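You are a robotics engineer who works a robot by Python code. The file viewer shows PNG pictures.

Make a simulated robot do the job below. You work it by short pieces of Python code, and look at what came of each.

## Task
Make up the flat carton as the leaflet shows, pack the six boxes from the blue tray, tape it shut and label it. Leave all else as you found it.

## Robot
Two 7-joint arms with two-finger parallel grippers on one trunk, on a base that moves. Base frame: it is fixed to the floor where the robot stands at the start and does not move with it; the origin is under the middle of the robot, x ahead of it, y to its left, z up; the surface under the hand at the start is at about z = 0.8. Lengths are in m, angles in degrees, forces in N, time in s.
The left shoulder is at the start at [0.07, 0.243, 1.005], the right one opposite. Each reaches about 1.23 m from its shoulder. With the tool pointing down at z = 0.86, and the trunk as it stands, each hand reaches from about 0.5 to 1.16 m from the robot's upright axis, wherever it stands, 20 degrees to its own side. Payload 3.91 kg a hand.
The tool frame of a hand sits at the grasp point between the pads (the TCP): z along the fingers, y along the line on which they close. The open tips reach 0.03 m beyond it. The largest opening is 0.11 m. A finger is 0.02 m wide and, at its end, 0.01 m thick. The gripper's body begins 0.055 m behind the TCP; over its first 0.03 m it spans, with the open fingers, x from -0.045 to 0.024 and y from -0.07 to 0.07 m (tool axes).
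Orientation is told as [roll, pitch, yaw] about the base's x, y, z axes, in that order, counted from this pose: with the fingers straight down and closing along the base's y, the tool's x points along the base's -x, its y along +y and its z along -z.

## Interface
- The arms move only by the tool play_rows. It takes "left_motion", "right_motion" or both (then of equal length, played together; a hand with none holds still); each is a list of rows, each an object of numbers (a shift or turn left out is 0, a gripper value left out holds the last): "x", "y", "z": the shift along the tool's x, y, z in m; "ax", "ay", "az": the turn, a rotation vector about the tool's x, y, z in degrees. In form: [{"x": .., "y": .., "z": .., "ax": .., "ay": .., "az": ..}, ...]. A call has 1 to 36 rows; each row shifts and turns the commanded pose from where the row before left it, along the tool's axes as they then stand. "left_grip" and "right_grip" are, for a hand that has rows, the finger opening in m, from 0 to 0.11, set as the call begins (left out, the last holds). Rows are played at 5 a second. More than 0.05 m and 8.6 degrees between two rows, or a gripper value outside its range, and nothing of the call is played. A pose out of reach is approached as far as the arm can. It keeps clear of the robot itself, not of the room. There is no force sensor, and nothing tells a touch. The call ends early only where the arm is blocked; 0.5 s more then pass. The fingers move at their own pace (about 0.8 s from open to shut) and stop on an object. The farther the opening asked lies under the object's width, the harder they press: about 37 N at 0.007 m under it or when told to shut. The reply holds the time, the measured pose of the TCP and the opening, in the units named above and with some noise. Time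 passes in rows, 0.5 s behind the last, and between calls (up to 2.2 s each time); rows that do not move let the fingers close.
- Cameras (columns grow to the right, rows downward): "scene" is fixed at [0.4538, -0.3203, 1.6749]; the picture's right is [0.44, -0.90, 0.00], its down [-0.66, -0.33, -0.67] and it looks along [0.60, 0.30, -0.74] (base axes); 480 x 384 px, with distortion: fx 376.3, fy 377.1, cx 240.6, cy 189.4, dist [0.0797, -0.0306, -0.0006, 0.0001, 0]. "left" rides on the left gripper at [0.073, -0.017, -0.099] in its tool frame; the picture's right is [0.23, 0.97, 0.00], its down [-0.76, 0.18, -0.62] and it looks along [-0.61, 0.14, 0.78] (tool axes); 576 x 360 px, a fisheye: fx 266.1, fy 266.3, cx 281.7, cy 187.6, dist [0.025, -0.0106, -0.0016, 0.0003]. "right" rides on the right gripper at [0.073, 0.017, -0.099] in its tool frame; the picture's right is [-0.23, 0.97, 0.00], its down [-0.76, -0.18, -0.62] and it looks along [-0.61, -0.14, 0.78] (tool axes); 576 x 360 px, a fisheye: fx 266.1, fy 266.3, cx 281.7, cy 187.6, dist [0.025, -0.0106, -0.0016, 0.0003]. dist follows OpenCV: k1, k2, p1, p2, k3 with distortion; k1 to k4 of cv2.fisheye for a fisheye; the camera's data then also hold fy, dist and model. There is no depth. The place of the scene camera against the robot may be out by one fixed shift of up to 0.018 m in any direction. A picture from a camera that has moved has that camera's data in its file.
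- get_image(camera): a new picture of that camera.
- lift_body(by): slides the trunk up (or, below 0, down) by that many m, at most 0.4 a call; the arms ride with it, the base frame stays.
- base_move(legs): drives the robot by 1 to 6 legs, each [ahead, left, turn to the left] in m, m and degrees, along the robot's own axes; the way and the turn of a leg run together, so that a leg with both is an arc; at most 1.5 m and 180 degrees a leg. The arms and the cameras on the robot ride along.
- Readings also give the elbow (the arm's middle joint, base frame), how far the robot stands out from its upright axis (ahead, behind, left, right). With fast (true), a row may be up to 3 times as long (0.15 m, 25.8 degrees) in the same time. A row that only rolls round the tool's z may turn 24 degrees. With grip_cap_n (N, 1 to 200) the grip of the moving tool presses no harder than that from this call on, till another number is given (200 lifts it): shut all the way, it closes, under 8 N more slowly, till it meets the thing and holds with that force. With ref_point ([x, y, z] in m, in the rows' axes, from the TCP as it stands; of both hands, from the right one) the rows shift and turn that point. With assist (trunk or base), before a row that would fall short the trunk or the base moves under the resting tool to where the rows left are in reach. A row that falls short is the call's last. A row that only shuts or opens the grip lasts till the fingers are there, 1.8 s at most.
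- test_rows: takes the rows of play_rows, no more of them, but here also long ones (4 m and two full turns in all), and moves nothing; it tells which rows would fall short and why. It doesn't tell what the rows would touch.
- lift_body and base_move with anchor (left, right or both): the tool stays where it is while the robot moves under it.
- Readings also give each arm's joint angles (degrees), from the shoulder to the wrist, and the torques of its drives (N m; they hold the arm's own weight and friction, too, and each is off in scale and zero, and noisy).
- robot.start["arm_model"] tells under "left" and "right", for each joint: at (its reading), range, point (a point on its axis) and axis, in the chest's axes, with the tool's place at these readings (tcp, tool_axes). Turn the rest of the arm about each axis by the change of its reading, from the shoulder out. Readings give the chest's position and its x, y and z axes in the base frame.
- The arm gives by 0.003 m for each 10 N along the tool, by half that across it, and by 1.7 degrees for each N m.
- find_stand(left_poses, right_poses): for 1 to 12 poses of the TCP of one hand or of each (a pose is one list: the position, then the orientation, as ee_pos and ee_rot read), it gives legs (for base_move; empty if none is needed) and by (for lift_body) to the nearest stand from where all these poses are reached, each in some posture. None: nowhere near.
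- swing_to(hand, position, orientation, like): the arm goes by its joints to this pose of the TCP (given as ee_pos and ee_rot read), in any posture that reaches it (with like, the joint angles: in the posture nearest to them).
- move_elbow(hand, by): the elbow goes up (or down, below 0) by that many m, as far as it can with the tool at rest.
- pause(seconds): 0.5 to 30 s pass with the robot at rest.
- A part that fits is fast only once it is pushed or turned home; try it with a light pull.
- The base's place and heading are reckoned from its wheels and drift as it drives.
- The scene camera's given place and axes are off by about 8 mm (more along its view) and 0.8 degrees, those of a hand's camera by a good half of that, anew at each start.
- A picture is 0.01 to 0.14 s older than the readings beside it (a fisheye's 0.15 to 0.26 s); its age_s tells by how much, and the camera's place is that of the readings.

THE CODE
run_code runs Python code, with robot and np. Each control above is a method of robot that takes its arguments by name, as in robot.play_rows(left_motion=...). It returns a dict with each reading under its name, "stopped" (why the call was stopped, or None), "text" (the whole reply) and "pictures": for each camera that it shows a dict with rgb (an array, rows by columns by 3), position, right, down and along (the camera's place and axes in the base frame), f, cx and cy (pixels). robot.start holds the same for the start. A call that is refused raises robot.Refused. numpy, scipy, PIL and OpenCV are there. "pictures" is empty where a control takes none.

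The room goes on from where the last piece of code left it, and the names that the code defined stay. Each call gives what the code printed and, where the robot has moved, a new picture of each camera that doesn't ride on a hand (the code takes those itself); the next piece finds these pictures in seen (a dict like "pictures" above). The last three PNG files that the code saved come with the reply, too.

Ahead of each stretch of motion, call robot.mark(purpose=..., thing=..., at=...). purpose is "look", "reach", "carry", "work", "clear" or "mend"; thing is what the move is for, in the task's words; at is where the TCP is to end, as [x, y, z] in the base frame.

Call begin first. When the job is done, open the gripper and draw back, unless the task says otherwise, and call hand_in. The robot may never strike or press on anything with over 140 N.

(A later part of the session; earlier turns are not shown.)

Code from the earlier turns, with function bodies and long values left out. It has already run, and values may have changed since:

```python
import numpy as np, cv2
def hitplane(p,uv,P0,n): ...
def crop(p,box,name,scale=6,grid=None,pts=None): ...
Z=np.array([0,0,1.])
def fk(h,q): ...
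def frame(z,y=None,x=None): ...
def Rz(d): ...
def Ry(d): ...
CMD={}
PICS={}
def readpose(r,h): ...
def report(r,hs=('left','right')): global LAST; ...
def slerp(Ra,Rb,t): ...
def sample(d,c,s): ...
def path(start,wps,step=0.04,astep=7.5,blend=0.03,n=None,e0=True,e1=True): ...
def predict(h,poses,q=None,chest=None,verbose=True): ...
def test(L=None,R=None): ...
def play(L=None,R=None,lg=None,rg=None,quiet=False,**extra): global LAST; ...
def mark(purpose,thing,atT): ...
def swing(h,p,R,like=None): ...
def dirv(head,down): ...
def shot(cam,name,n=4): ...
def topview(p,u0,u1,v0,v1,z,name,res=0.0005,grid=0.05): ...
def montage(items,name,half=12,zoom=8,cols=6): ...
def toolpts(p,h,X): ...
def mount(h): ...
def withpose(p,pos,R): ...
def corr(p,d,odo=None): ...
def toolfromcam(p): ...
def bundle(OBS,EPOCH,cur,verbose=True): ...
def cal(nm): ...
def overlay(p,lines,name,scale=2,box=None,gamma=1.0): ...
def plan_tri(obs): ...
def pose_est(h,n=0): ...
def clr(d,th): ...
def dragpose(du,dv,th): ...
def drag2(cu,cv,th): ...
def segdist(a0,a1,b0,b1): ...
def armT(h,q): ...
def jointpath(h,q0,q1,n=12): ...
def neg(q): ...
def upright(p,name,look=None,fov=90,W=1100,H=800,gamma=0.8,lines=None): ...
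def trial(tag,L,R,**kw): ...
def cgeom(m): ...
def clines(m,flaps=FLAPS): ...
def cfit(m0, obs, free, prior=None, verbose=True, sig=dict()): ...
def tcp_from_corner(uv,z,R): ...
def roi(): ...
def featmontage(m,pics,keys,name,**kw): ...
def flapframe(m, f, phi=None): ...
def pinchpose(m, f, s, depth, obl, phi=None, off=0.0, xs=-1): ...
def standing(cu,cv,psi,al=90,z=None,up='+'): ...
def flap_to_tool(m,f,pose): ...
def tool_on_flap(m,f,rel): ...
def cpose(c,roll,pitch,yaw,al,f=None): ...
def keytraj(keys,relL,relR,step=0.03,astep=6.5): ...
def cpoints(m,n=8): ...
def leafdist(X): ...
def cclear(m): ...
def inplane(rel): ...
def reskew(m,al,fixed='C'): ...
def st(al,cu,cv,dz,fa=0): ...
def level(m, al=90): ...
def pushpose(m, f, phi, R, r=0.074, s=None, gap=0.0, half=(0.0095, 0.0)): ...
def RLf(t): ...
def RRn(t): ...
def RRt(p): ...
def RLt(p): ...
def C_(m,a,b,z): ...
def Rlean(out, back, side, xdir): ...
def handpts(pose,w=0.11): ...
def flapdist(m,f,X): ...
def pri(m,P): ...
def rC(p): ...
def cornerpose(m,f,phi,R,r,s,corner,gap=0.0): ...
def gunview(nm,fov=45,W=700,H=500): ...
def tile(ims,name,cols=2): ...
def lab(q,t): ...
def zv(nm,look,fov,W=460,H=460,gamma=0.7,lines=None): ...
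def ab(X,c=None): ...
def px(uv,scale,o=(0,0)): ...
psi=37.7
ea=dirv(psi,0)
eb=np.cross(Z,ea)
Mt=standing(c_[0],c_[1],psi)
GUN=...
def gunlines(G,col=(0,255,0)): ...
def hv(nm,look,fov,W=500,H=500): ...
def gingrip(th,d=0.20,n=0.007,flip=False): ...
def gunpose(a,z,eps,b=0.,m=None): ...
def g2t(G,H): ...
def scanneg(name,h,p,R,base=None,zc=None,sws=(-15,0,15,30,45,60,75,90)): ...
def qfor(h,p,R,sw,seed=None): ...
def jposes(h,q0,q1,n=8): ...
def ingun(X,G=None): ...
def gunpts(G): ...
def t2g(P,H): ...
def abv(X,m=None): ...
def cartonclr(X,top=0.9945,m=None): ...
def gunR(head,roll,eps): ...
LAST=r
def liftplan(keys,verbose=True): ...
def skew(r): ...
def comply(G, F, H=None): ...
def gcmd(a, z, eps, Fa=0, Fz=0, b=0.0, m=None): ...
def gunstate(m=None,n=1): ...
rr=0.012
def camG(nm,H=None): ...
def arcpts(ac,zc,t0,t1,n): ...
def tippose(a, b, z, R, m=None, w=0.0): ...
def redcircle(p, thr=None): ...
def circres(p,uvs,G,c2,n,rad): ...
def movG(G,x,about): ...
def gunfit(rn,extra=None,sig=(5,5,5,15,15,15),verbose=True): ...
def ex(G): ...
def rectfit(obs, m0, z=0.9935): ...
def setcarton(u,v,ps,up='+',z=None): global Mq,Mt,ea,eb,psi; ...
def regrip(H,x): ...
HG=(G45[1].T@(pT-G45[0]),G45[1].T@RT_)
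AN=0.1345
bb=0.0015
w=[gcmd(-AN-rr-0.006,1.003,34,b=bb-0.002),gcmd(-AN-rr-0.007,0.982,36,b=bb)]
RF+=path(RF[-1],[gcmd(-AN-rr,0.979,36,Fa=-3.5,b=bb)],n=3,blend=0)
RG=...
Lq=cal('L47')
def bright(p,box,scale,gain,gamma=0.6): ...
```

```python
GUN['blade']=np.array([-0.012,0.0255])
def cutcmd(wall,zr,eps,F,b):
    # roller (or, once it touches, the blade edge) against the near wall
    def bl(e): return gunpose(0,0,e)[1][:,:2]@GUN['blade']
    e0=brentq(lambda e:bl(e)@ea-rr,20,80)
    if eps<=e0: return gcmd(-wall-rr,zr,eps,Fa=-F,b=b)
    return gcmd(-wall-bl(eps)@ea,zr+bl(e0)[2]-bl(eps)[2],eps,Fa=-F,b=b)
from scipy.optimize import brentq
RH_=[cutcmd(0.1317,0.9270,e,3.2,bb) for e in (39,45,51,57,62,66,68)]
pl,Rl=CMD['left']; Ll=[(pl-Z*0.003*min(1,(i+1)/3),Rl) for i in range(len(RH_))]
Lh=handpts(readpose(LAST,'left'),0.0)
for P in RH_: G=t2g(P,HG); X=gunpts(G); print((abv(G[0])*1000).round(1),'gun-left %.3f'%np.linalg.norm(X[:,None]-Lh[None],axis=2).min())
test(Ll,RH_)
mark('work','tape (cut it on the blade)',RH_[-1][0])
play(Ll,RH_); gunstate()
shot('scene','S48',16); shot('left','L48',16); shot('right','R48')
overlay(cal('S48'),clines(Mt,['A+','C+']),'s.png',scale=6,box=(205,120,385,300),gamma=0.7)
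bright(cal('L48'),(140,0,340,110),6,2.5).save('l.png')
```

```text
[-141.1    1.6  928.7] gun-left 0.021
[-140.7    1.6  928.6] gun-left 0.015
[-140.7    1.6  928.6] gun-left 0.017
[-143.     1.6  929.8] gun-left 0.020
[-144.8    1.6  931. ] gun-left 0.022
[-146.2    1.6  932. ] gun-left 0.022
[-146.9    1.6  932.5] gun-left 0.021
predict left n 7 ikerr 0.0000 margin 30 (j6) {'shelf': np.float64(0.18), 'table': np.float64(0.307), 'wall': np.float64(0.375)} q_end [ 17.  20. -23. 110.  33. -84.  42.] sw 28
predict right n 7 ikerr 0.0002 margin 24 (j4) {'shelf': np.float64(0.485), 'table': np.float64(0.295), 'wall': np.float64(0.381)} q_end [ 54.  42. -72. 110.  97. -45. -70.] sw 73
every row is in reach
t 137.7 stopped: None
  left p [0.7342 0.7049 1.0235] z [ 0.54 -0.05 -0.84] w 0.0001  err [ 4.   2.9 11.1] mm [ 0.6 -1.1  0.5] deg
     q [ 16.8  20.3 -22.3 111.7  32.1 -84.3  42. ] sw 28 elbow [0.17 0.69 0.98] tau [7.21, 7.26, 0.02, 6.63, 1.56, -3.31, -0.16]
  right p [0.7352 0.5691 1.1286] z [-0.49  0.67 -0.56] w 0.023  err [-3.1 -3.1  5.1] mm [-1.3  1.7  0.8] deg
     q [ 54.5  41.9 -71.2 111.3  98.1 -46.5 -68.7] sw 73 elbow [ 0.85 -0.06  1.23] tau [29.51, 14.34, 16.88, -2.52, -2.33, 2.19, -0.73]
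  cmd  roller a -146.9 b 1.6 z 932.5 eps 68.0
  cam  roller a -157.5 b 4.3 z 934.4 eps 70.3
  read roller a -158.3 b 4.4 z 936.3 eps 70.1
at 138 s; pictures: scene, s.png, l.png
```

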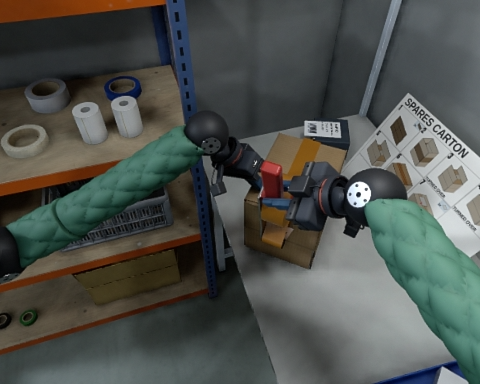

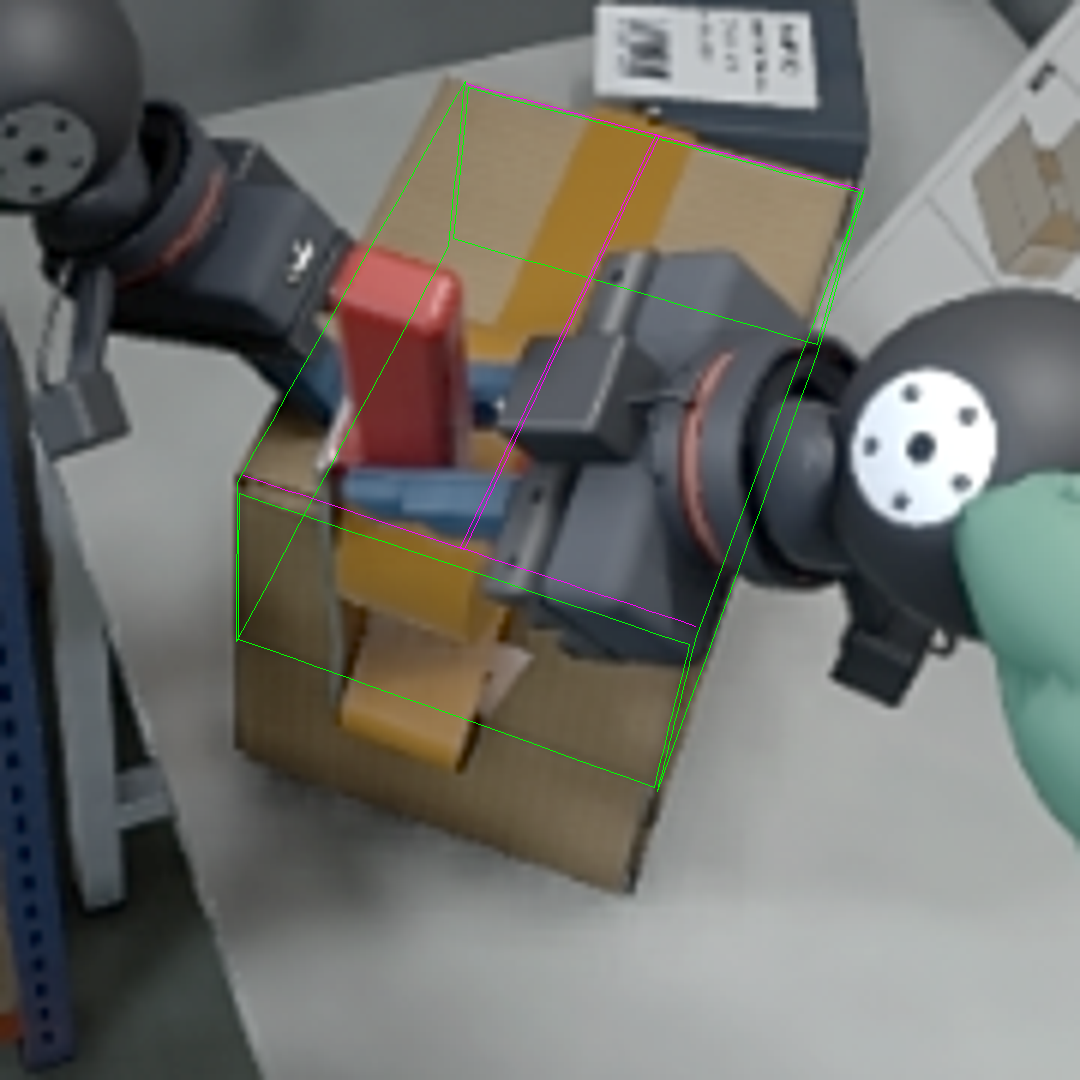

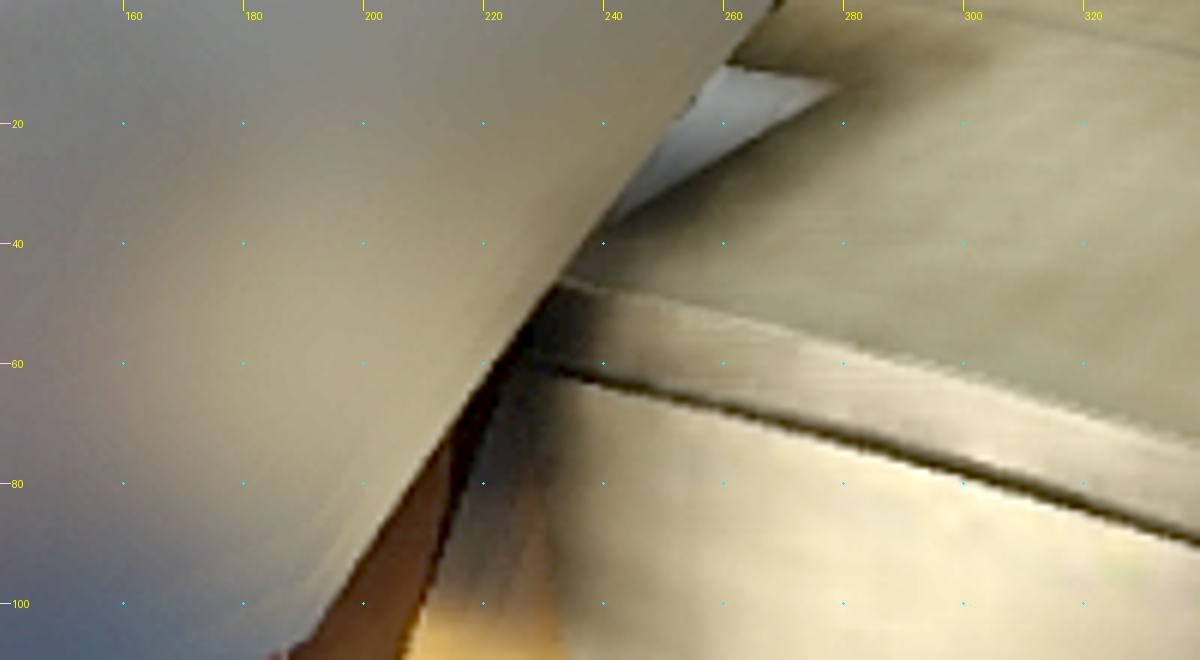

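```python
S=cal('S48'); Lq=cal('L48')
G48=gunfit('R48',sig=(2,2,2,3,3,5)); v=abv(G48[0]); print((v*1000).round(1),'eps',np.degrees(np.arctan2(-G48[1][2,0],G48[1][:,0]@ea)))
print('blade',(abv(G48[0]+G48[1][:,:2]@GUN['blade'])*1000).round(1),'hub',(abv(G48[0]+G48[1][:,:2]@GUN['hub'])*1000).round(1))
print('edge in gun frame',ingun(C_(Mt,-0.132,0.028,0.990),G48).round(4),ingun(C_(Mt,-0.127,0.028,0.9935),G48).round(4))
overlay(S,gunlines(G48),'s.png',scale=14,box=(235,180,315,260),gamma=0.6)
overlay(Lq,gunlines(G48),'l.png',scale=2,gamma=0.6)
print('anchor',(abv(hitplane(S,px((530,655),6,(205,120)),C_(Mt,-0.131,0,0),ea))*1000).round(1),(abv(hitplane(Lq,(279,14),C_(Mt,-0.131,0,0),ea))*1000).round(1))
```

```text
gunfit [-0.9 -0.6  1.2  1.3 -0.  -2.6] sd [0.7 1.9 1.3 0.9 0.6 1.2] rms 0.31 [ 0.1 -0.1 -0.2  0.6  0.3  0.3 -0.4 -0.3  0.6  0.4 -0.  -0.5]
[-167.1    3.7  933.7] eps 72.92439536421482
blade [-146.2    3.2  952.6] hub [-142.1    1.4 1051.2]
edge in gun frame [-0.0432  0.0497 -0.0256] [-0.0451  0.0556 -0.0257]
anchor [-131.   -32.4  950.4] [-131.    30.8  938.1]
at 138 s; pictures: s.png, l.png
```

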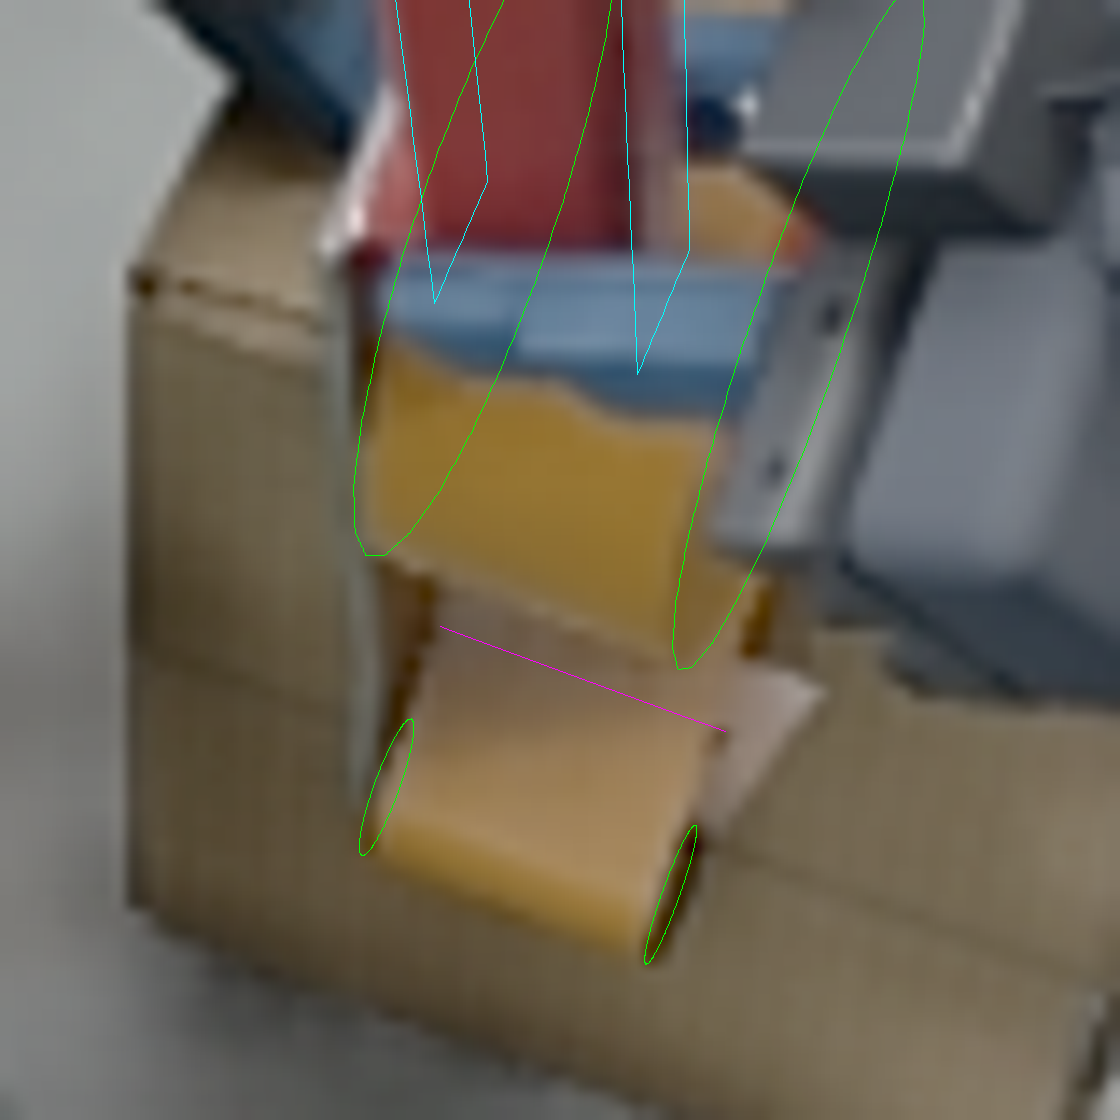

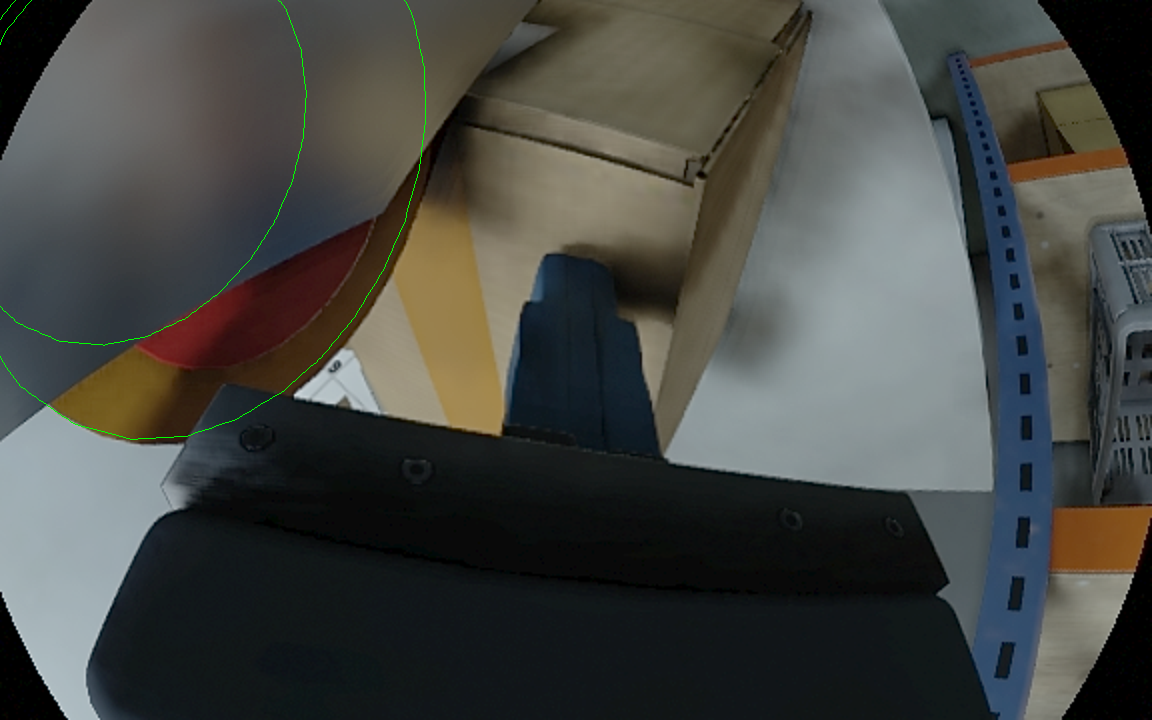

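```python
shot('scene','S48',40); S=cal('S48')
ro=G48[0]; ln=[([C_(Mt,-0.131,b,0.99),C_(Mt,-0.131,b,0.927)],(255,0,0)) for b in (-0.022,0.026)]+[([C_(Mt,-0.131,b,0.927),ro+G48[1]@[0.010,0.006,n]],(0,255,255)) for b,n in ((-0.022,0.024),(0.026,-0.024))]
q=dict(S); q['rgb']=np.clip(((S['rgb']/255.*1.6).clip(0,1))**0.8*255,0,255).astype(np.uint8)
tile([overlay(q,[],None,scale=18,box=(258,212,302,256)),overlay(q,ln,None,scale=18,box=(258,212,302,256))],'a.png',2)
q=dict(Lq); q['rgb']=np.clip(((Lq['rgb']/255.*2.5).clip(0,1))**0.6*255,0,255).astype(np.uint8)
tile([overlay(q,[],None,scale=9,box=(215,0,300,70)),overlay(q,ln,None,scale=9,box=(215,0,300,70))],'b.png',2)
```

```text
at 138 s; pictures: a.png, b.png
```

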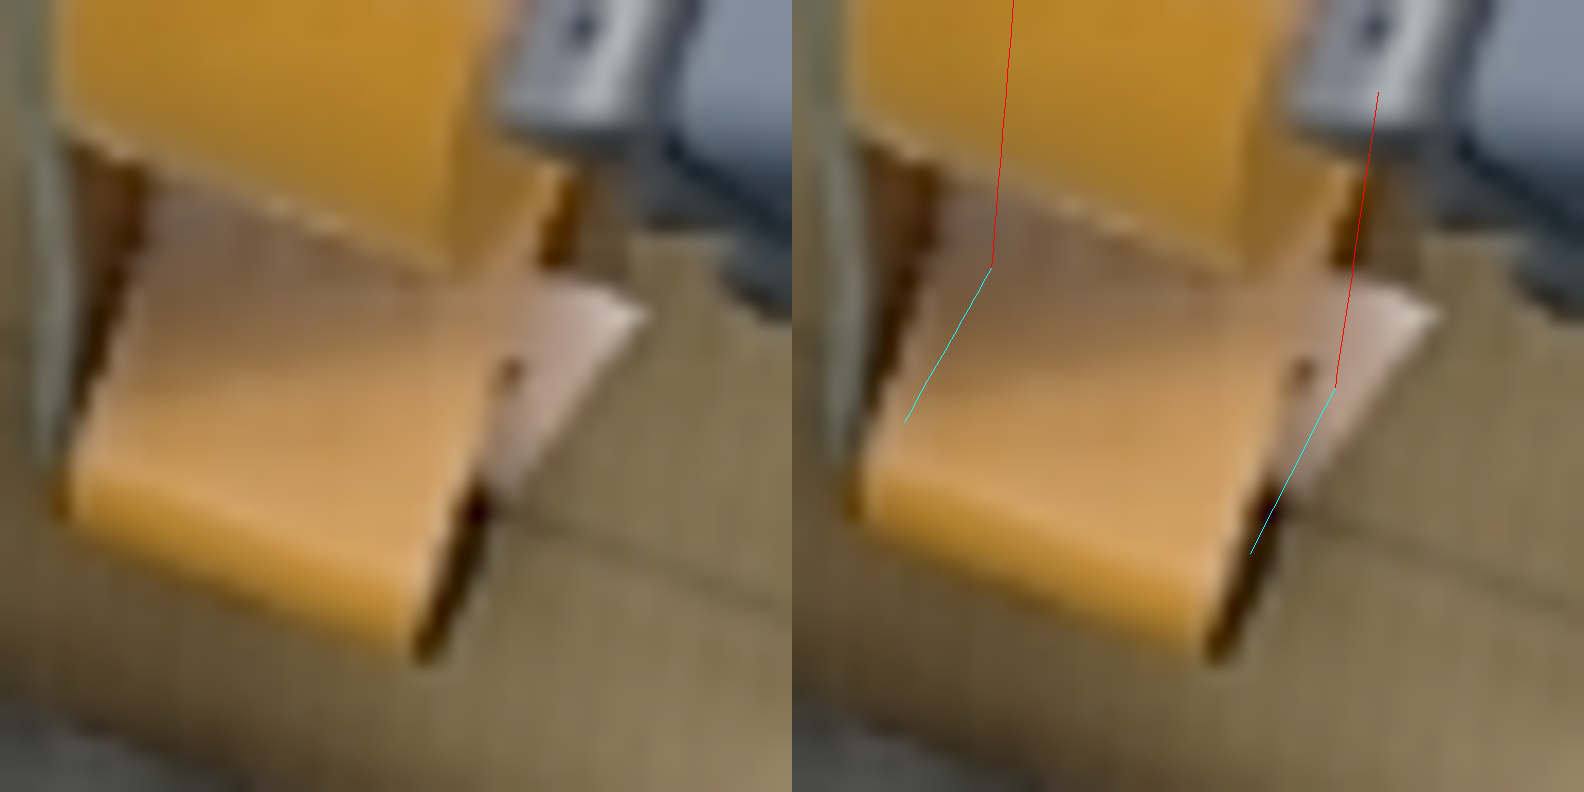

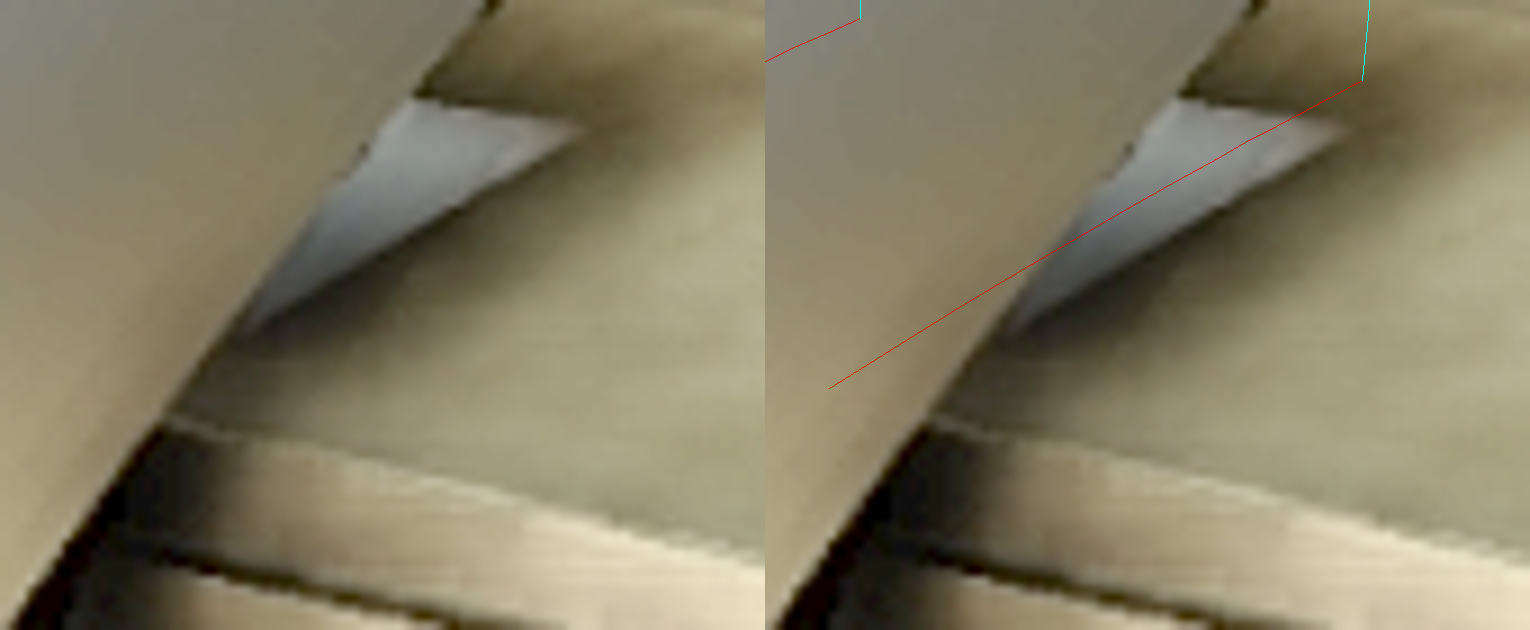

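```python
w=[gcmd(-0.160,0.943,67,b=bb),gcmd(-0.195,0.948,62,b=bb-0.005)]
RI=path(CMD['right'],w,n=6,blend=0.005)
mark('clear','tape gun',RI[-1][0])
play(R=RI); gunstate(); report(LAST,['left'])
shot('scene','S49',16); shot('left','L49',16); shot('right','R49')
overlay(cal('S49'),[],'s.png',scale=9,box=(220,160,340,280),gamma=0.6)
bright(cal('L49'),(140,0,340,110),6,2).save('l.png')
```

```text
t 139.3 stopped: None
  right p [0.7002 0.5165 1.1337] z [-0.44  0.73 -0.53] w 0.0219  err [0.6 0.2 0.3] mm [-0.4  0.2  0.2] deg
     q [ 51.4  48.4 -71.6 121.4  89.5 -39.6 -67. ] sw 75 elbow [ 0.84 -0.12  1.24] tau [28.18, 13.59, 18.67, 8.2, 0.09, 1.06, -0.16]
  cmd  roller a -195.0 b -3.5 z 948.0 eps 62.0
  cam  roller a -196.0 b -4.9 z 948.4 eps 62.6
  read roller a -195.9 b -4.1 z 947.8 eps 62.4
t 139.3 stopped: None
  left p [0.7333 0.703  1.0238] z [ 0.54 -0.06 -0.84] w 0.0001  err [ 3.   1.1 11.4] mm [ 0.1 -0.7  0.2] deg
     q [ 16.7  20.3 -22.3 112.1  32.3 -84.8  42.2] sw 27 elbow [0.17 0.68 0.98] tau [9.3, 9.07, 2.07, 5.01, 0.41, -2.37, -0.27]
at 139 s; pictures: scene, s.png, l.png
```

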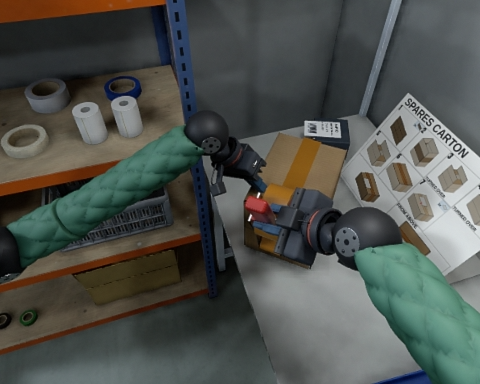

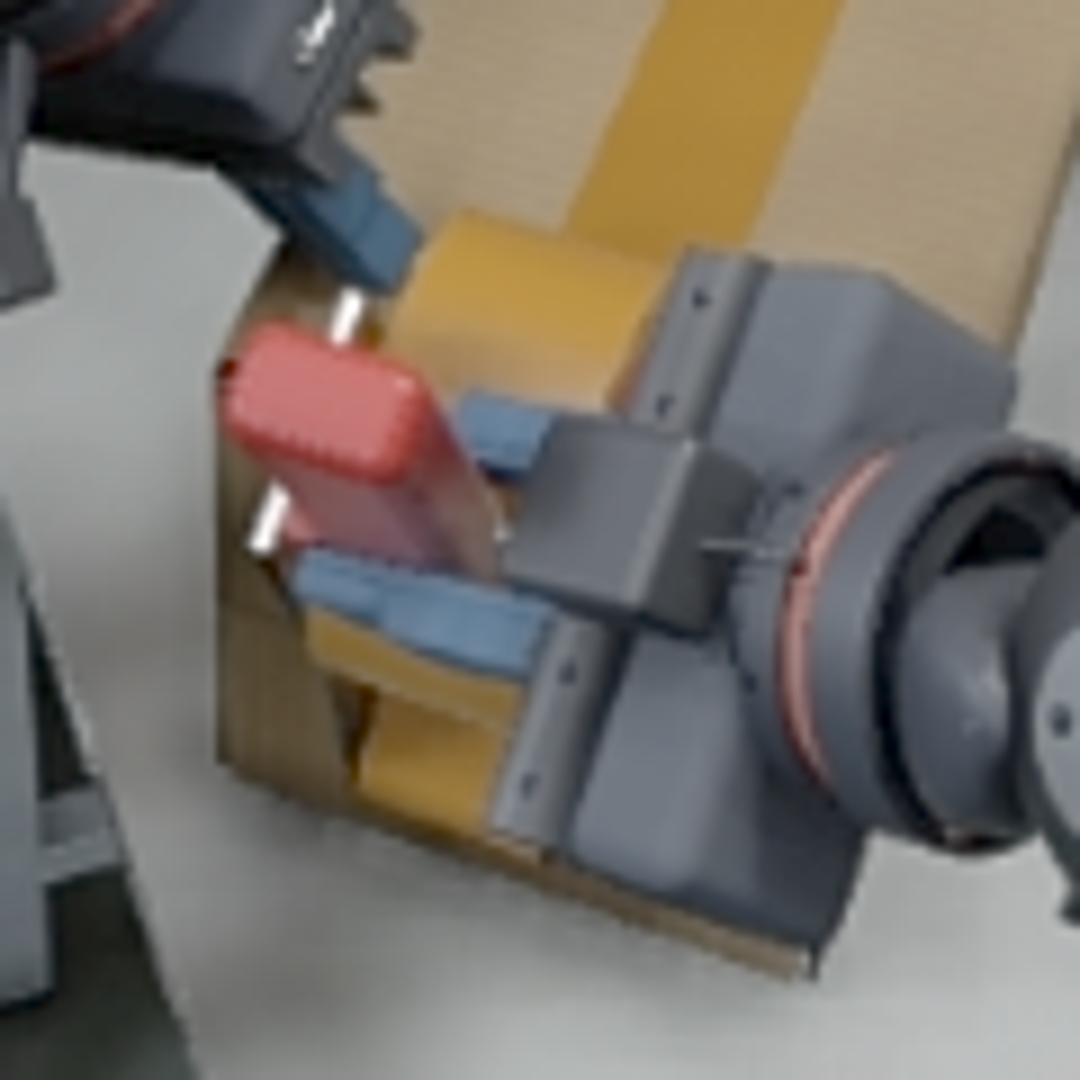

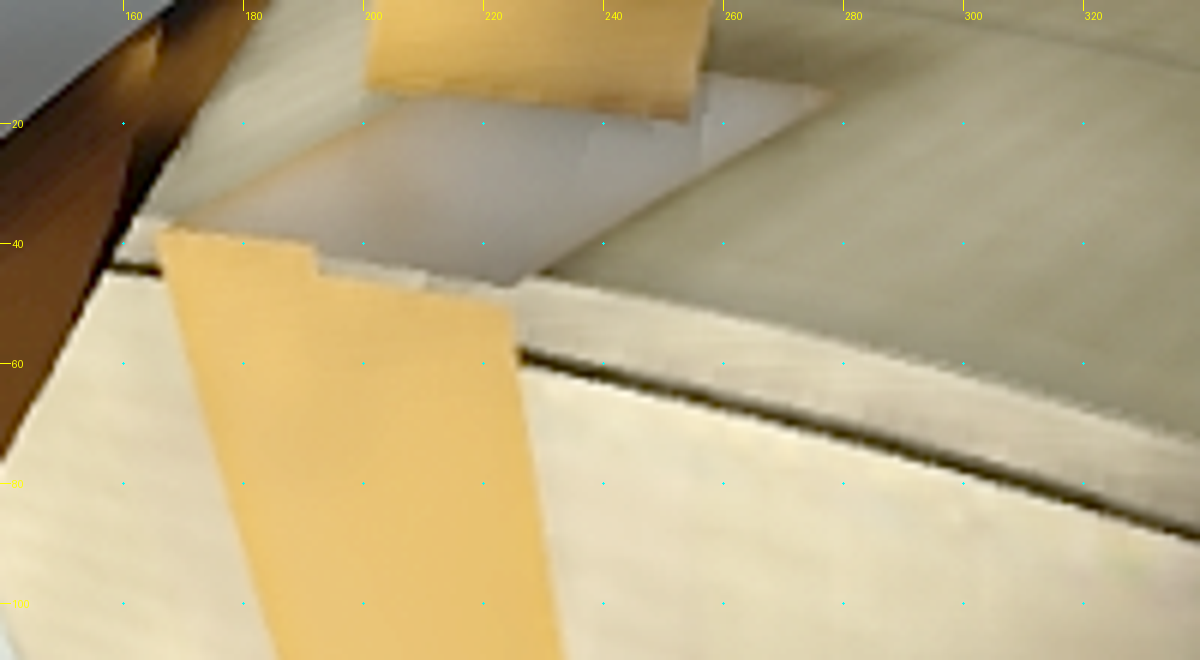

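```python
S=cal('S49'); Lq=cal('L49')
G49=gunfit('R49',sig=(6,0.3,6,0.2,8,0.3)); pT,RT_=toolfromcam(PICS['R49']); HG=(G49[1].T@(pT-G49[0]),G49[1].T@RT_); print(HG[0],HG[1][:,2])
p_,R_,P_,A_=fk('left',LAST['left_joint angles']); print('tool length',np.linalg.norm(P_[5]-p_),np.linalg.norm(P_[6]-p_))
crop(S,(235,125,355,275),'a.png',scale=8,grid=10)
overlay(Lq,clines(Mt,['A+','C+']),'l.png',scale=2,gamma=0.6)
```

```text
gunfit [-0.9 -0.1  1.1  0.   0.8 -0.2] sd [0.4 0.3 1.2 0.2 0.5 0.2] rms 0.33 [ 0.  -0.   0.1  0.5 -0.1  0.2 -0.2 -0.4  0.2  0.1  0.1 -0.6]
[-0.19248049  0.03127559  0.00728036] [ 0.61504359  0.01565843 -0.78833762]
tool length 0.19002865478930764 0.13501959117105927
at 139 s; pictures: a.png, l.png
```

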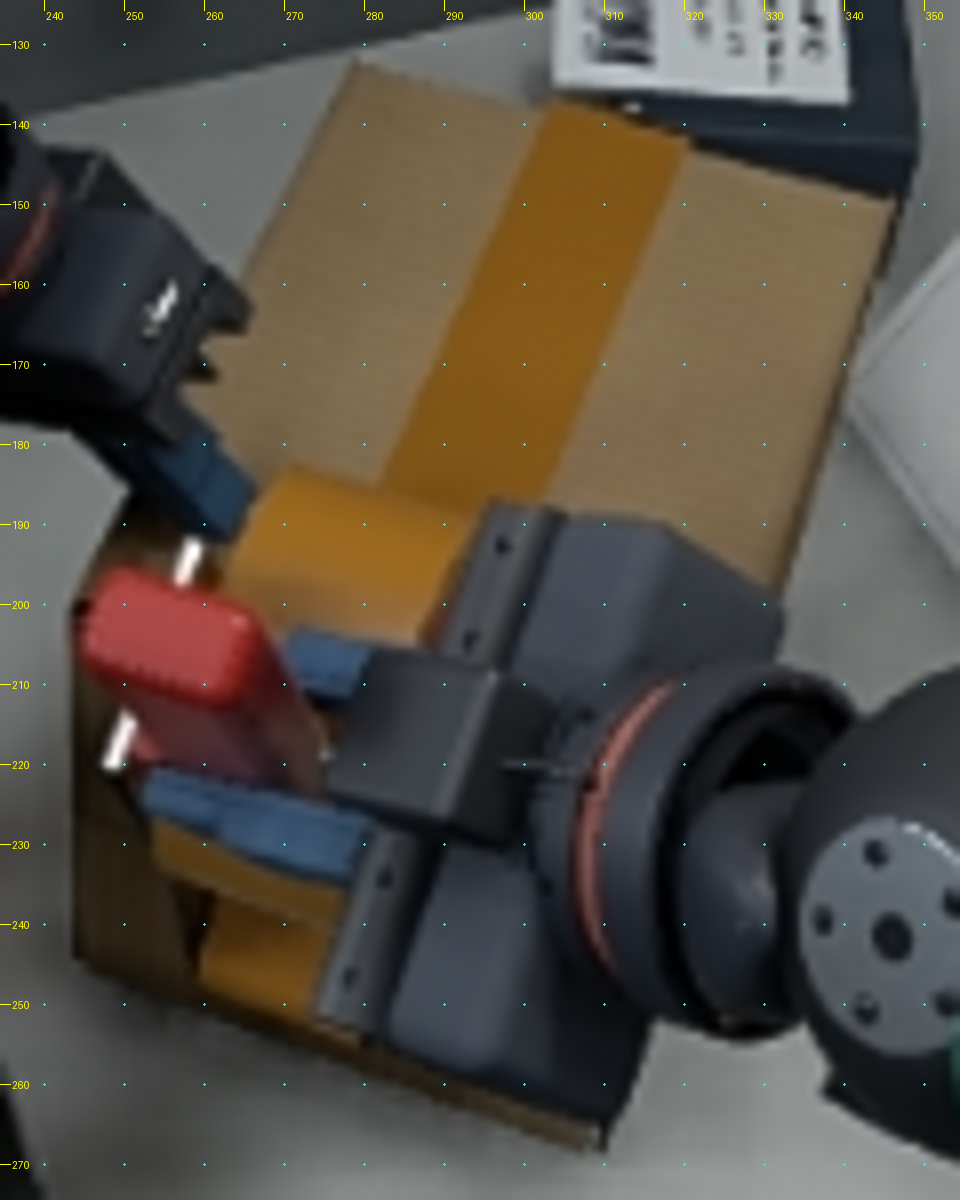

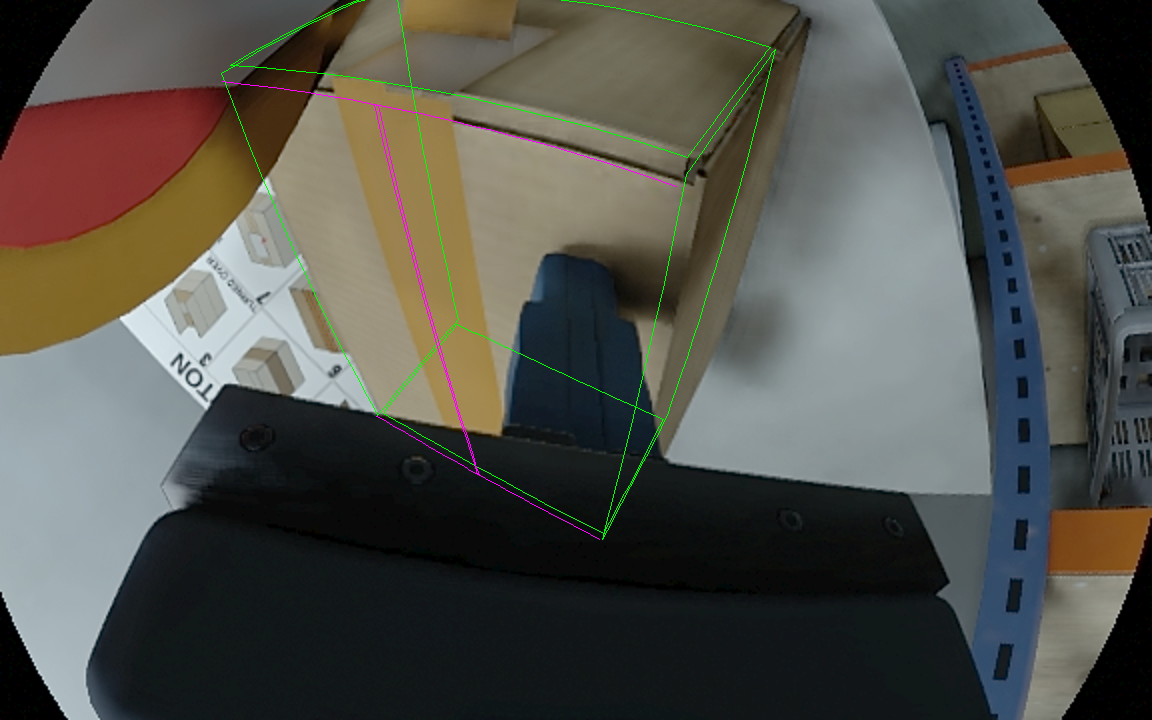

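```python
obs=[(S,(278.7,132),'a',0.127),(S,(278.7,132),'b',0.090),(S,(346.5,149.8),'a',0.127),(S,(346.5,149.8),'b',-0.090),(S,(245,200),'a',-0.127),(S,(245,200),'b',0.087),(S,(282,185),'b',0.024),(S,(302.5,186),'b',-0.024),(Lq,px((697,183),2),'a',-0.127),(Lq,px((457,117),2),'a',-0.127)]
x=rectfit(obs,Mt); setcarton(*x)
HWID=0.0908
def handpts2(pose,w=0.0):
    p,R=pose; yb=max(0.057,min(0.07,w/2+0.02))
    X=[[x,y,z] for x in (-0.045,-0.01,0.024) for y in np.linspace(-yb,yb,5) for z in (-0.055,-0.085)]
    X+=[[0.073+dx,s*0.017+dy,-0.099+dz] for s in (-1,1) for dx in (-0.02,0.02) for dy in (-0.02,0.02) for dz in (-0.02,0.02)]
    X+=[[0.045*np.cos(t),0.045*np.sin(t),-0.12] for t in np.radians(np.arange(0,360,45))]
    X+=[np.array([0,0,-0.19])+0.055*np.array(d)/np.linalg.norm(d) for d in [(i,j,k) for i in (-1,0,1) for j in (-1,0,1) for k in (-1,0,1) if (i,j,k)!=(0,0,0)]]
    return np.array(X,float)@R.T+p
def flipframe(c,ps,phi):
    Rb=Rz(ps)@Ry(phi); return np.array(c,float),Rb     # columns: ea_b, eb, h_b
def rightflip(F,lam,camup,press,h1=0.010):
    c,Rb=F; a_,b_,h_=Rb.T; l=np.radians(lam)
    z=b_*np.cos(l)-h_*np.sin(l); xup=h_*np.cos(l)+b_*np.sin(l)
    rnd=0.003*(np.cos(l)+abs(np.sin(l))-1)
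    E=c+b_*(-HWID+press+rnd)
    tip=E+h_*h1-0.01*xup if lam>=0 else E+h_*(h1-0.02)+0.01*xup
    return tip-0.03*z,frame(z,x=xup*(1 if camup else -1))
def leftflip(F,ps,Rrel,press):
    c,Rb=F; R=Rz(ps)@Rrel; b_=Rb[:,1]
    cs=np.array([[x,y,0.027] for x in (-0.007,0.007) for y in (-0.007,0.007)])@R.T
    k=np.argmin(cs@b_)
    return c+b_*(HWID-press+0.003)-cs[k],R
def ss(t): t=np.clip(t,0,1); return t*t*(3-2*t)
def flipkeys(c0_,ps0,c1_,ps1,sense,camup,lam0,lam1,Rrel,n=40,press=0.003,zair=1.02):
    out=[]
    for t in np.linspace(0,1,n+1):
        phi=sense*180*t; up=np.sin(np.pi*np.clip(t,0,1))
        c=np.array(c0_)+(np.array(c1_)-c0_)*ss(t); ps=ps0+(ps1-ps0)*ss(t)
        c[2]=zair
        lam=lam0+(lam1-lam0)*t
        F=flipframe(c,ps,phi); out.append((F,leftflip(F,ps,Rrel,press),rightflip(F,lam,camup,press)))
    return out
c0f=np.array([Mt['c'][0],Mt['c'][1],0.9315]); c1f=np.array([0.85,0.69,0.863])
Rrel=frame([0.55,-1,-0.75],x=[-1,0,0.0]); print(Rrel.round(2))
for camup in (True,False):
  for sense in (1,-1):
    K=flipkeys(c0f,psi,c1f,36,sense,camup,40 if camup else 50,-50 if camup else -40,Rrel)
    for sw in (30,60):
        q,e=qfor('right',*K[0][2],sw); print('camup',camup,'sense',sense,'sw',sw,'q0',q.round(0),end=' ')
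        predict('right',[k[2] for k in K],q=q)
q,e=qfor('left',*K[0][1],28); print(q.round(0)); predict('left',[k[1] for k in K],q=q)
print('left hand off wall',((handpts2(K[0][1])-K[0][0][0])@K[0][0][1][:,1]).min()-HWID)
```

```text
[ 0.8507  0.7283 52.4178] [ 3.8  2.7  0.5 -2.6 -1.8  0.3 -1.1  0.8 -1.  -1.5]
[[-0.92  0.    0.4 ]
 [-0.32  0.6  -0.73]
 [-0.24 -0.8  -0.55]]
camup True sense 1 sw 30 q0 [ 45.  11. -30.  64.  79. -95.  99.] predict right n 41 ikerr 0.3603 margin 0 (j7) {'shelf': np.float64(0.423), 'table': np.float64(0.12), 'wall': np.float64(0.15)} q_end [ 21.  23. -49. 102. 164.  44. 172.] sw 40
camup True sense 1 sw 60 q0 [ 56.  22. -59.  64. 104. -79.  99.] predict right n 41 ikerr 0.3603 margin 0 (j7) {'shelf': np.float64(0.423), 'table': np.float64(0.12), 'wall': np.float64(0.15)} q_end [ 21.  23. -49. 102. 164.  44. 172.] sw 40
camup True sense -1 sw 30 q0 [ 45.  11. -30.  64.  79. -95.  99.] predict right n 41 ikerr 0.0001 margin 10 (j6) {'shelf': np.float64(0.509), 'table': np.float64(0.155), 'wall': np.float64(0.168)} q_end [ 36.  18. -30.  85.  68. -90. -60.] sw 32
camup True sense -1 sw 60 q0 [ 56.  22. -59.  64. 104. -79.  99.] predict right n 41 ikerr 0.0002 margin 19 (j6) {'shelf': np.float64(0.509), 'table': np.float64(0.169), 'wall': np.float64(0.168)} q_end [ 43.  26. -45.  85.  80. -78. -56.] sw 49
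camup False sense 1 sw 30 q0 [ 45.  10. -31.  67.  70. -97. -78.] predict right n 41 ikerr 0.0001 margin 1 (j6) {'shelf': np.float64(0.483), 'table': np.float64(0.116), 'wall': np.float64(0.142)} q_end [ 31.  11. -17.  83.  67. -93. 114.] sw 19
camup False sense 1 sw 60 q0 [ 57.  22. -60.  67.  94. -80. -75.] predict right n 41 ikerr 0.0002 margin 12 (j6) {'shelf': np.float64(0.483), 'table': np.float64(0.169), 'wall': np.float64(0.142)} q_end [ 65.  37. -84.  83. 118. -50. 112.] sw 84
camup False sense -1 sw 30 q0 [ 45.  10. -31.  67.  70. -97. -78.] predict right n 41 ikerr 0.6617 margin 0 (j7) {'shelf': np.float64(0.483), 'table': np.float64(-0.031), 'wall': np.float64(0.213)} q_end [ 100.   22. -145.   83.   18.   35. -119.] sw 138
camup False sense -1 sw 60 q0 [ 57.  22. -60.  67.  94. -80. -75.] predict right n 41 ikerr 0.6528 margin 0 (j7) {'shelf': np.float64(0.483), 'table': np.float64(-0.006), 'wall': np.float64(0.213)} q_end [ 101.   21. -147.   83.   21.   35. -121.] sw 140
[ 14.  22. -14. 104.  48. -59.  49.]
predict left n 41 ikerr 0.0002 margin 40 (j4) {'shelf': np.float64(0.045), 'table': np.float64(0.281), 'wall': np.float64(0.24)} q_end [ 20.  24. -18.  98.  65. -63.  33.] sw 32
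left hand off wall 0.024567420972915685
at 139 s; pictures: none, as the robot has not moved
```

```python
GH2=(np.array([1.0335,0.416,0.829]),Rz(11.8))
def tabpts(G): return np.array([[0.03,0.03,n] for n in (-0.024,0.024)])@G[1].T+G[0]
keys=[((0.745,0.50,0.965),(40,82,48)),((0.83,0.435,0.965),(26,58,30)),((0.945,0.415,0.93),(16,25,12)),((1.025,0.416,0.875),(12,3,1.5))]
wr=[g2t((np.array(p),gunR(*o)),HG) for p,o in keys]+[g2t((GH2[0]+Z*0.02,GH2[1]),HG)]
RJ=path(CMD['right'],wr,step=0.04,astep=7.5,e1=False); RJ+=path(RJ[-1],[g2t(GH2,HG)],n=3,blend=0); RJ[-2]=g2t((GH2[0]+Z*0.003,GH2[1]),HG); RJ[-3]=g2t((GH2[0]+Z*0.009,GH2[1]),HG)
Rrel=frame([0.62,-1,-0.72],x=[-1,0,0.0])
F0=flipframe(c0f,psi,0); PLpre=leftflip(F0,psi,Rrel,-0.012); pl,Rl=CMD['left']
wl=[(pl+Z*0.034,Rl),(np.r_[PLpre[0][:2],1.04]+eb*0.012,slerp(Rl,PLpre[1],0.7)),(PLpre[0]+eb*0.008+Z*0.03,PLpre[1]),PLpre]
Ll=path(CMD['left'],wl,n=len(RJ)-4,blend=0.015); Ll=Ll+[Ll[-1]]*4
qs=predict('right',RJ)
def tips(P,w=0.0): return np.array([[x,s*(w/2+y),z] for x in (-0.01,0.01) for s in (-1,1) for y in (0,0.01) for z in (0.03,0.0,-0.03)])@P[1].T+P[0]
for P,Pl,q in zip(RJ,Ll,qs):
    G=t2g(P,HG); X=np.r_[gunpts(G),tabpts(G)]; Hh=handpts2(P,0.02)
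    print(G[0].round(3),'carton %.3f/%.3f leaf %.3f low %.3f'%(cartonclr(X),cartonclr(Hh),leafdist(X).min(),X[:,2].min()-0.8),q.round(0),'| L body %.3f tip %.3f'%(cartonclr(handpts2(Pl)),cartonclr(tips(Pl))))
test(Ll,RJ)
```

```text
predict right n 19 ikerr 0.0001 margin 8 (j4) {'shelf': np.float64(0.52), 'table': np.float64(0.136), 'wall': np.float64(0.397)} q_end [ 45.  41. -90. 106.   9. -76. -79.] sw 82
[0.734 0.558 0.951] carton 0.033/0.179 leaf 0.327 low 0.139 [ 50.  50. -72. 123.  86. -38. -67.] | L body 0.067 tip 0.000
[0.74  0.53  0.957] carton 0.050/0.213 leaf 0.327 low 0.143 [ 48.  54. -73. 128.  75. -34. -62.] | L body 0.084 tip 0.013
[0.75  0.502 0.962] carton 0.064/0.247 leaf 0.323 low 0.148 [ 45.  58. -72. 133.  63. -31. -58.] | L body 0.090 tip 0.018
[0.771 0.481 0.962] carton 0.069/0.263 leaf 0.309 low 0.145 [ 44.  60. -72. 135.  56. -34. -58.] | L body 0.092 tip 0.018
[0.795 0.463 0.962] carton 0.069/0.274 leaf 0.292 low 0.142 [ 43.  61. -73. 136.  49. -36. -58.] | L body 0.095 tip 0.018
[0.818 0.446 0.963] carton 0.077/0.283 leaf 0.277 low 0.140 [ 42.  62. -73. 136.  43. -39. -59.] | L body 0.098 tip 0.022
[0.841 0.435 0.96 ] carton 0.088/0.278 leaf 0.260 low 0.136 [ 42.  62. -74. 136.  38. -42. -61.] | L body 0.101 tip 0.027
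[0.864 0.427 0.952] carton 0.094/0.262 leaf 0.239 low 0.126 [ 43.  60. -75. 135.  35. -48. -63.] | L body 0.103 tip 0.032
[0.888 0.422 0.944] carton 0.083/0.243 leaf 0.218 low 0.116 [ 43.  59. -77. 133.  32. -52. -65.] | L body 0.102 tip 0.034
[0.91  0.419 0.938] carton 0.076/0.224 leaf 0.197 low 0.109 [ 44.  57. -78. 131.  28. -57. -68.] | L body 0.090 tip 0.024
[0.932 0.416 0.933] carton 0.072/0.205 leaf 0.174 low 0.103 [ 45.  55. -80. 129.  24. -62. -70.] | L body 0.074 tip 0.020
[0.953 0.415 0.924] carton 0.069/0.183 leaf 0.149 low 0.093 [ 45.  53. -82. 126.  21. -66. -72.] | L body 0.060 tip 0.018
[0.977 0.414 0.908] carton 0.068/0.157 leaf 0.117 low 0.077 [ 46.  50. -84. 122.  18. -70. -74.] | L body 0.049 tip 0.015
[1.    0.414 0.892] carton 0.071/0.138 leaf 0.087 low 0.062 [ 46.  47. -86. 117.  16. -74. -77.] | L body 0.044 tip 0.011
[1.021 0.415 0.876] carton 0.079/0.122 leaf 0.058 low 0.047 [ 46.  44. -88. 112.  13. -77. -79.] | L body 0.042 tip 0.010
[1.033 0.416 0.849] carton 0.087/0.114 leaf 0.032 low 0.021 [ 46.  42. -89. 108.  10. -78. -79.] | L body 0.042 tip 0.010
[1.033 0.416 0.838] carton 0.087/0.114 leaf 0.027 low 0.010 [ 45.  42. -89. 107.  10. -77. -79.] | L body 0.042 tip 0.010
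[1.033 0.416 0.832] carton 0.087/0.114 leaf 0.025 low 0.004 [ 45.  42. -90. 106.   9. -77. -79.] | L body 0.042 tip 0.010
[1.033 0.416 0.829] carton 0.087/0.114 leaf 0.025 low 0.001 [ 45.  41. -90. 106.   9. -76. -79.] | L body 0.042 tip 0.010
predict left n 19 ikerr 0.0002 margin 28 (j6) {'shelf': np.float64(0.066), 'table': np.float64(0.209), 'wall': np.float64(0.261)} q_end [  8.  14.  -6.  98.  47. -55.  35.] sw 18
predict right n 19 ikerr 0.0001 margin 8 (j4) {'shelf': np.float64(0.52), 'table': np.float64(0.136), 'wall': np.float64(0.397)} q_end [ 45.  41. -90. 106.   9. -76. -79.] sw 82
every row is in reach
at 139 s; pictures: scene
```

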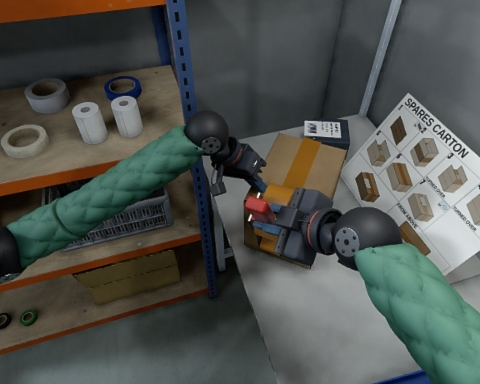

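```python
mark('carry','tape gun',RJ[-1][0])
play(Ll,RJ)
shot('scene','S50',12); shot('left','L50'); shot('right','R50')
overlay(cal('S50'),clines(Mt,['A+','C+'])+gunlines(GH2),'s.png',scale=5,box=(215,110,455,360),gamma=0.6)
overlay(cal('L50'),clines(Mt),'l.png',scale=2,gamma=0.6)
pose_est('right')
```

```text
t 144.1 stopped: None
  left p [0.7459 0.8036 0.9444] z [ 0.85 -0.09 -0.52] w 0.0001  err [ 3.4 -0.5  2.6] mm [-0.2 -0.1 -0.1] deg
     q [  8.1  14.   -6.   99.3  46.8 -54.8  35.8] sw 18 elbow [0.14 0.61 0.95] tau [22.18, 9.52, 8.17, 18.21, 0.25, 0.91, -0.23]
  right p [0.8378 0.4065 0.8416] z [ 0.6   0.14 -0.79] w 0.0219  err [-0.9 -0.8  5.3] mm [-0.  -0.1 -0.3] deg
     q [ 44.8  41.9 -89.1 107.2   8.4 -77.7 -78.6] sw 81 elbow [ 0.81 -0.09  1.16] tau [23.91, 13.45, 13.36, 7.29, -0.29, 0.25, 0.07]
right cam-derived err [0.3 0.8 4.3] reading err [-0.9 -0.8  5.3]
at 144 s; pictures: scene, s.png, l.png
```

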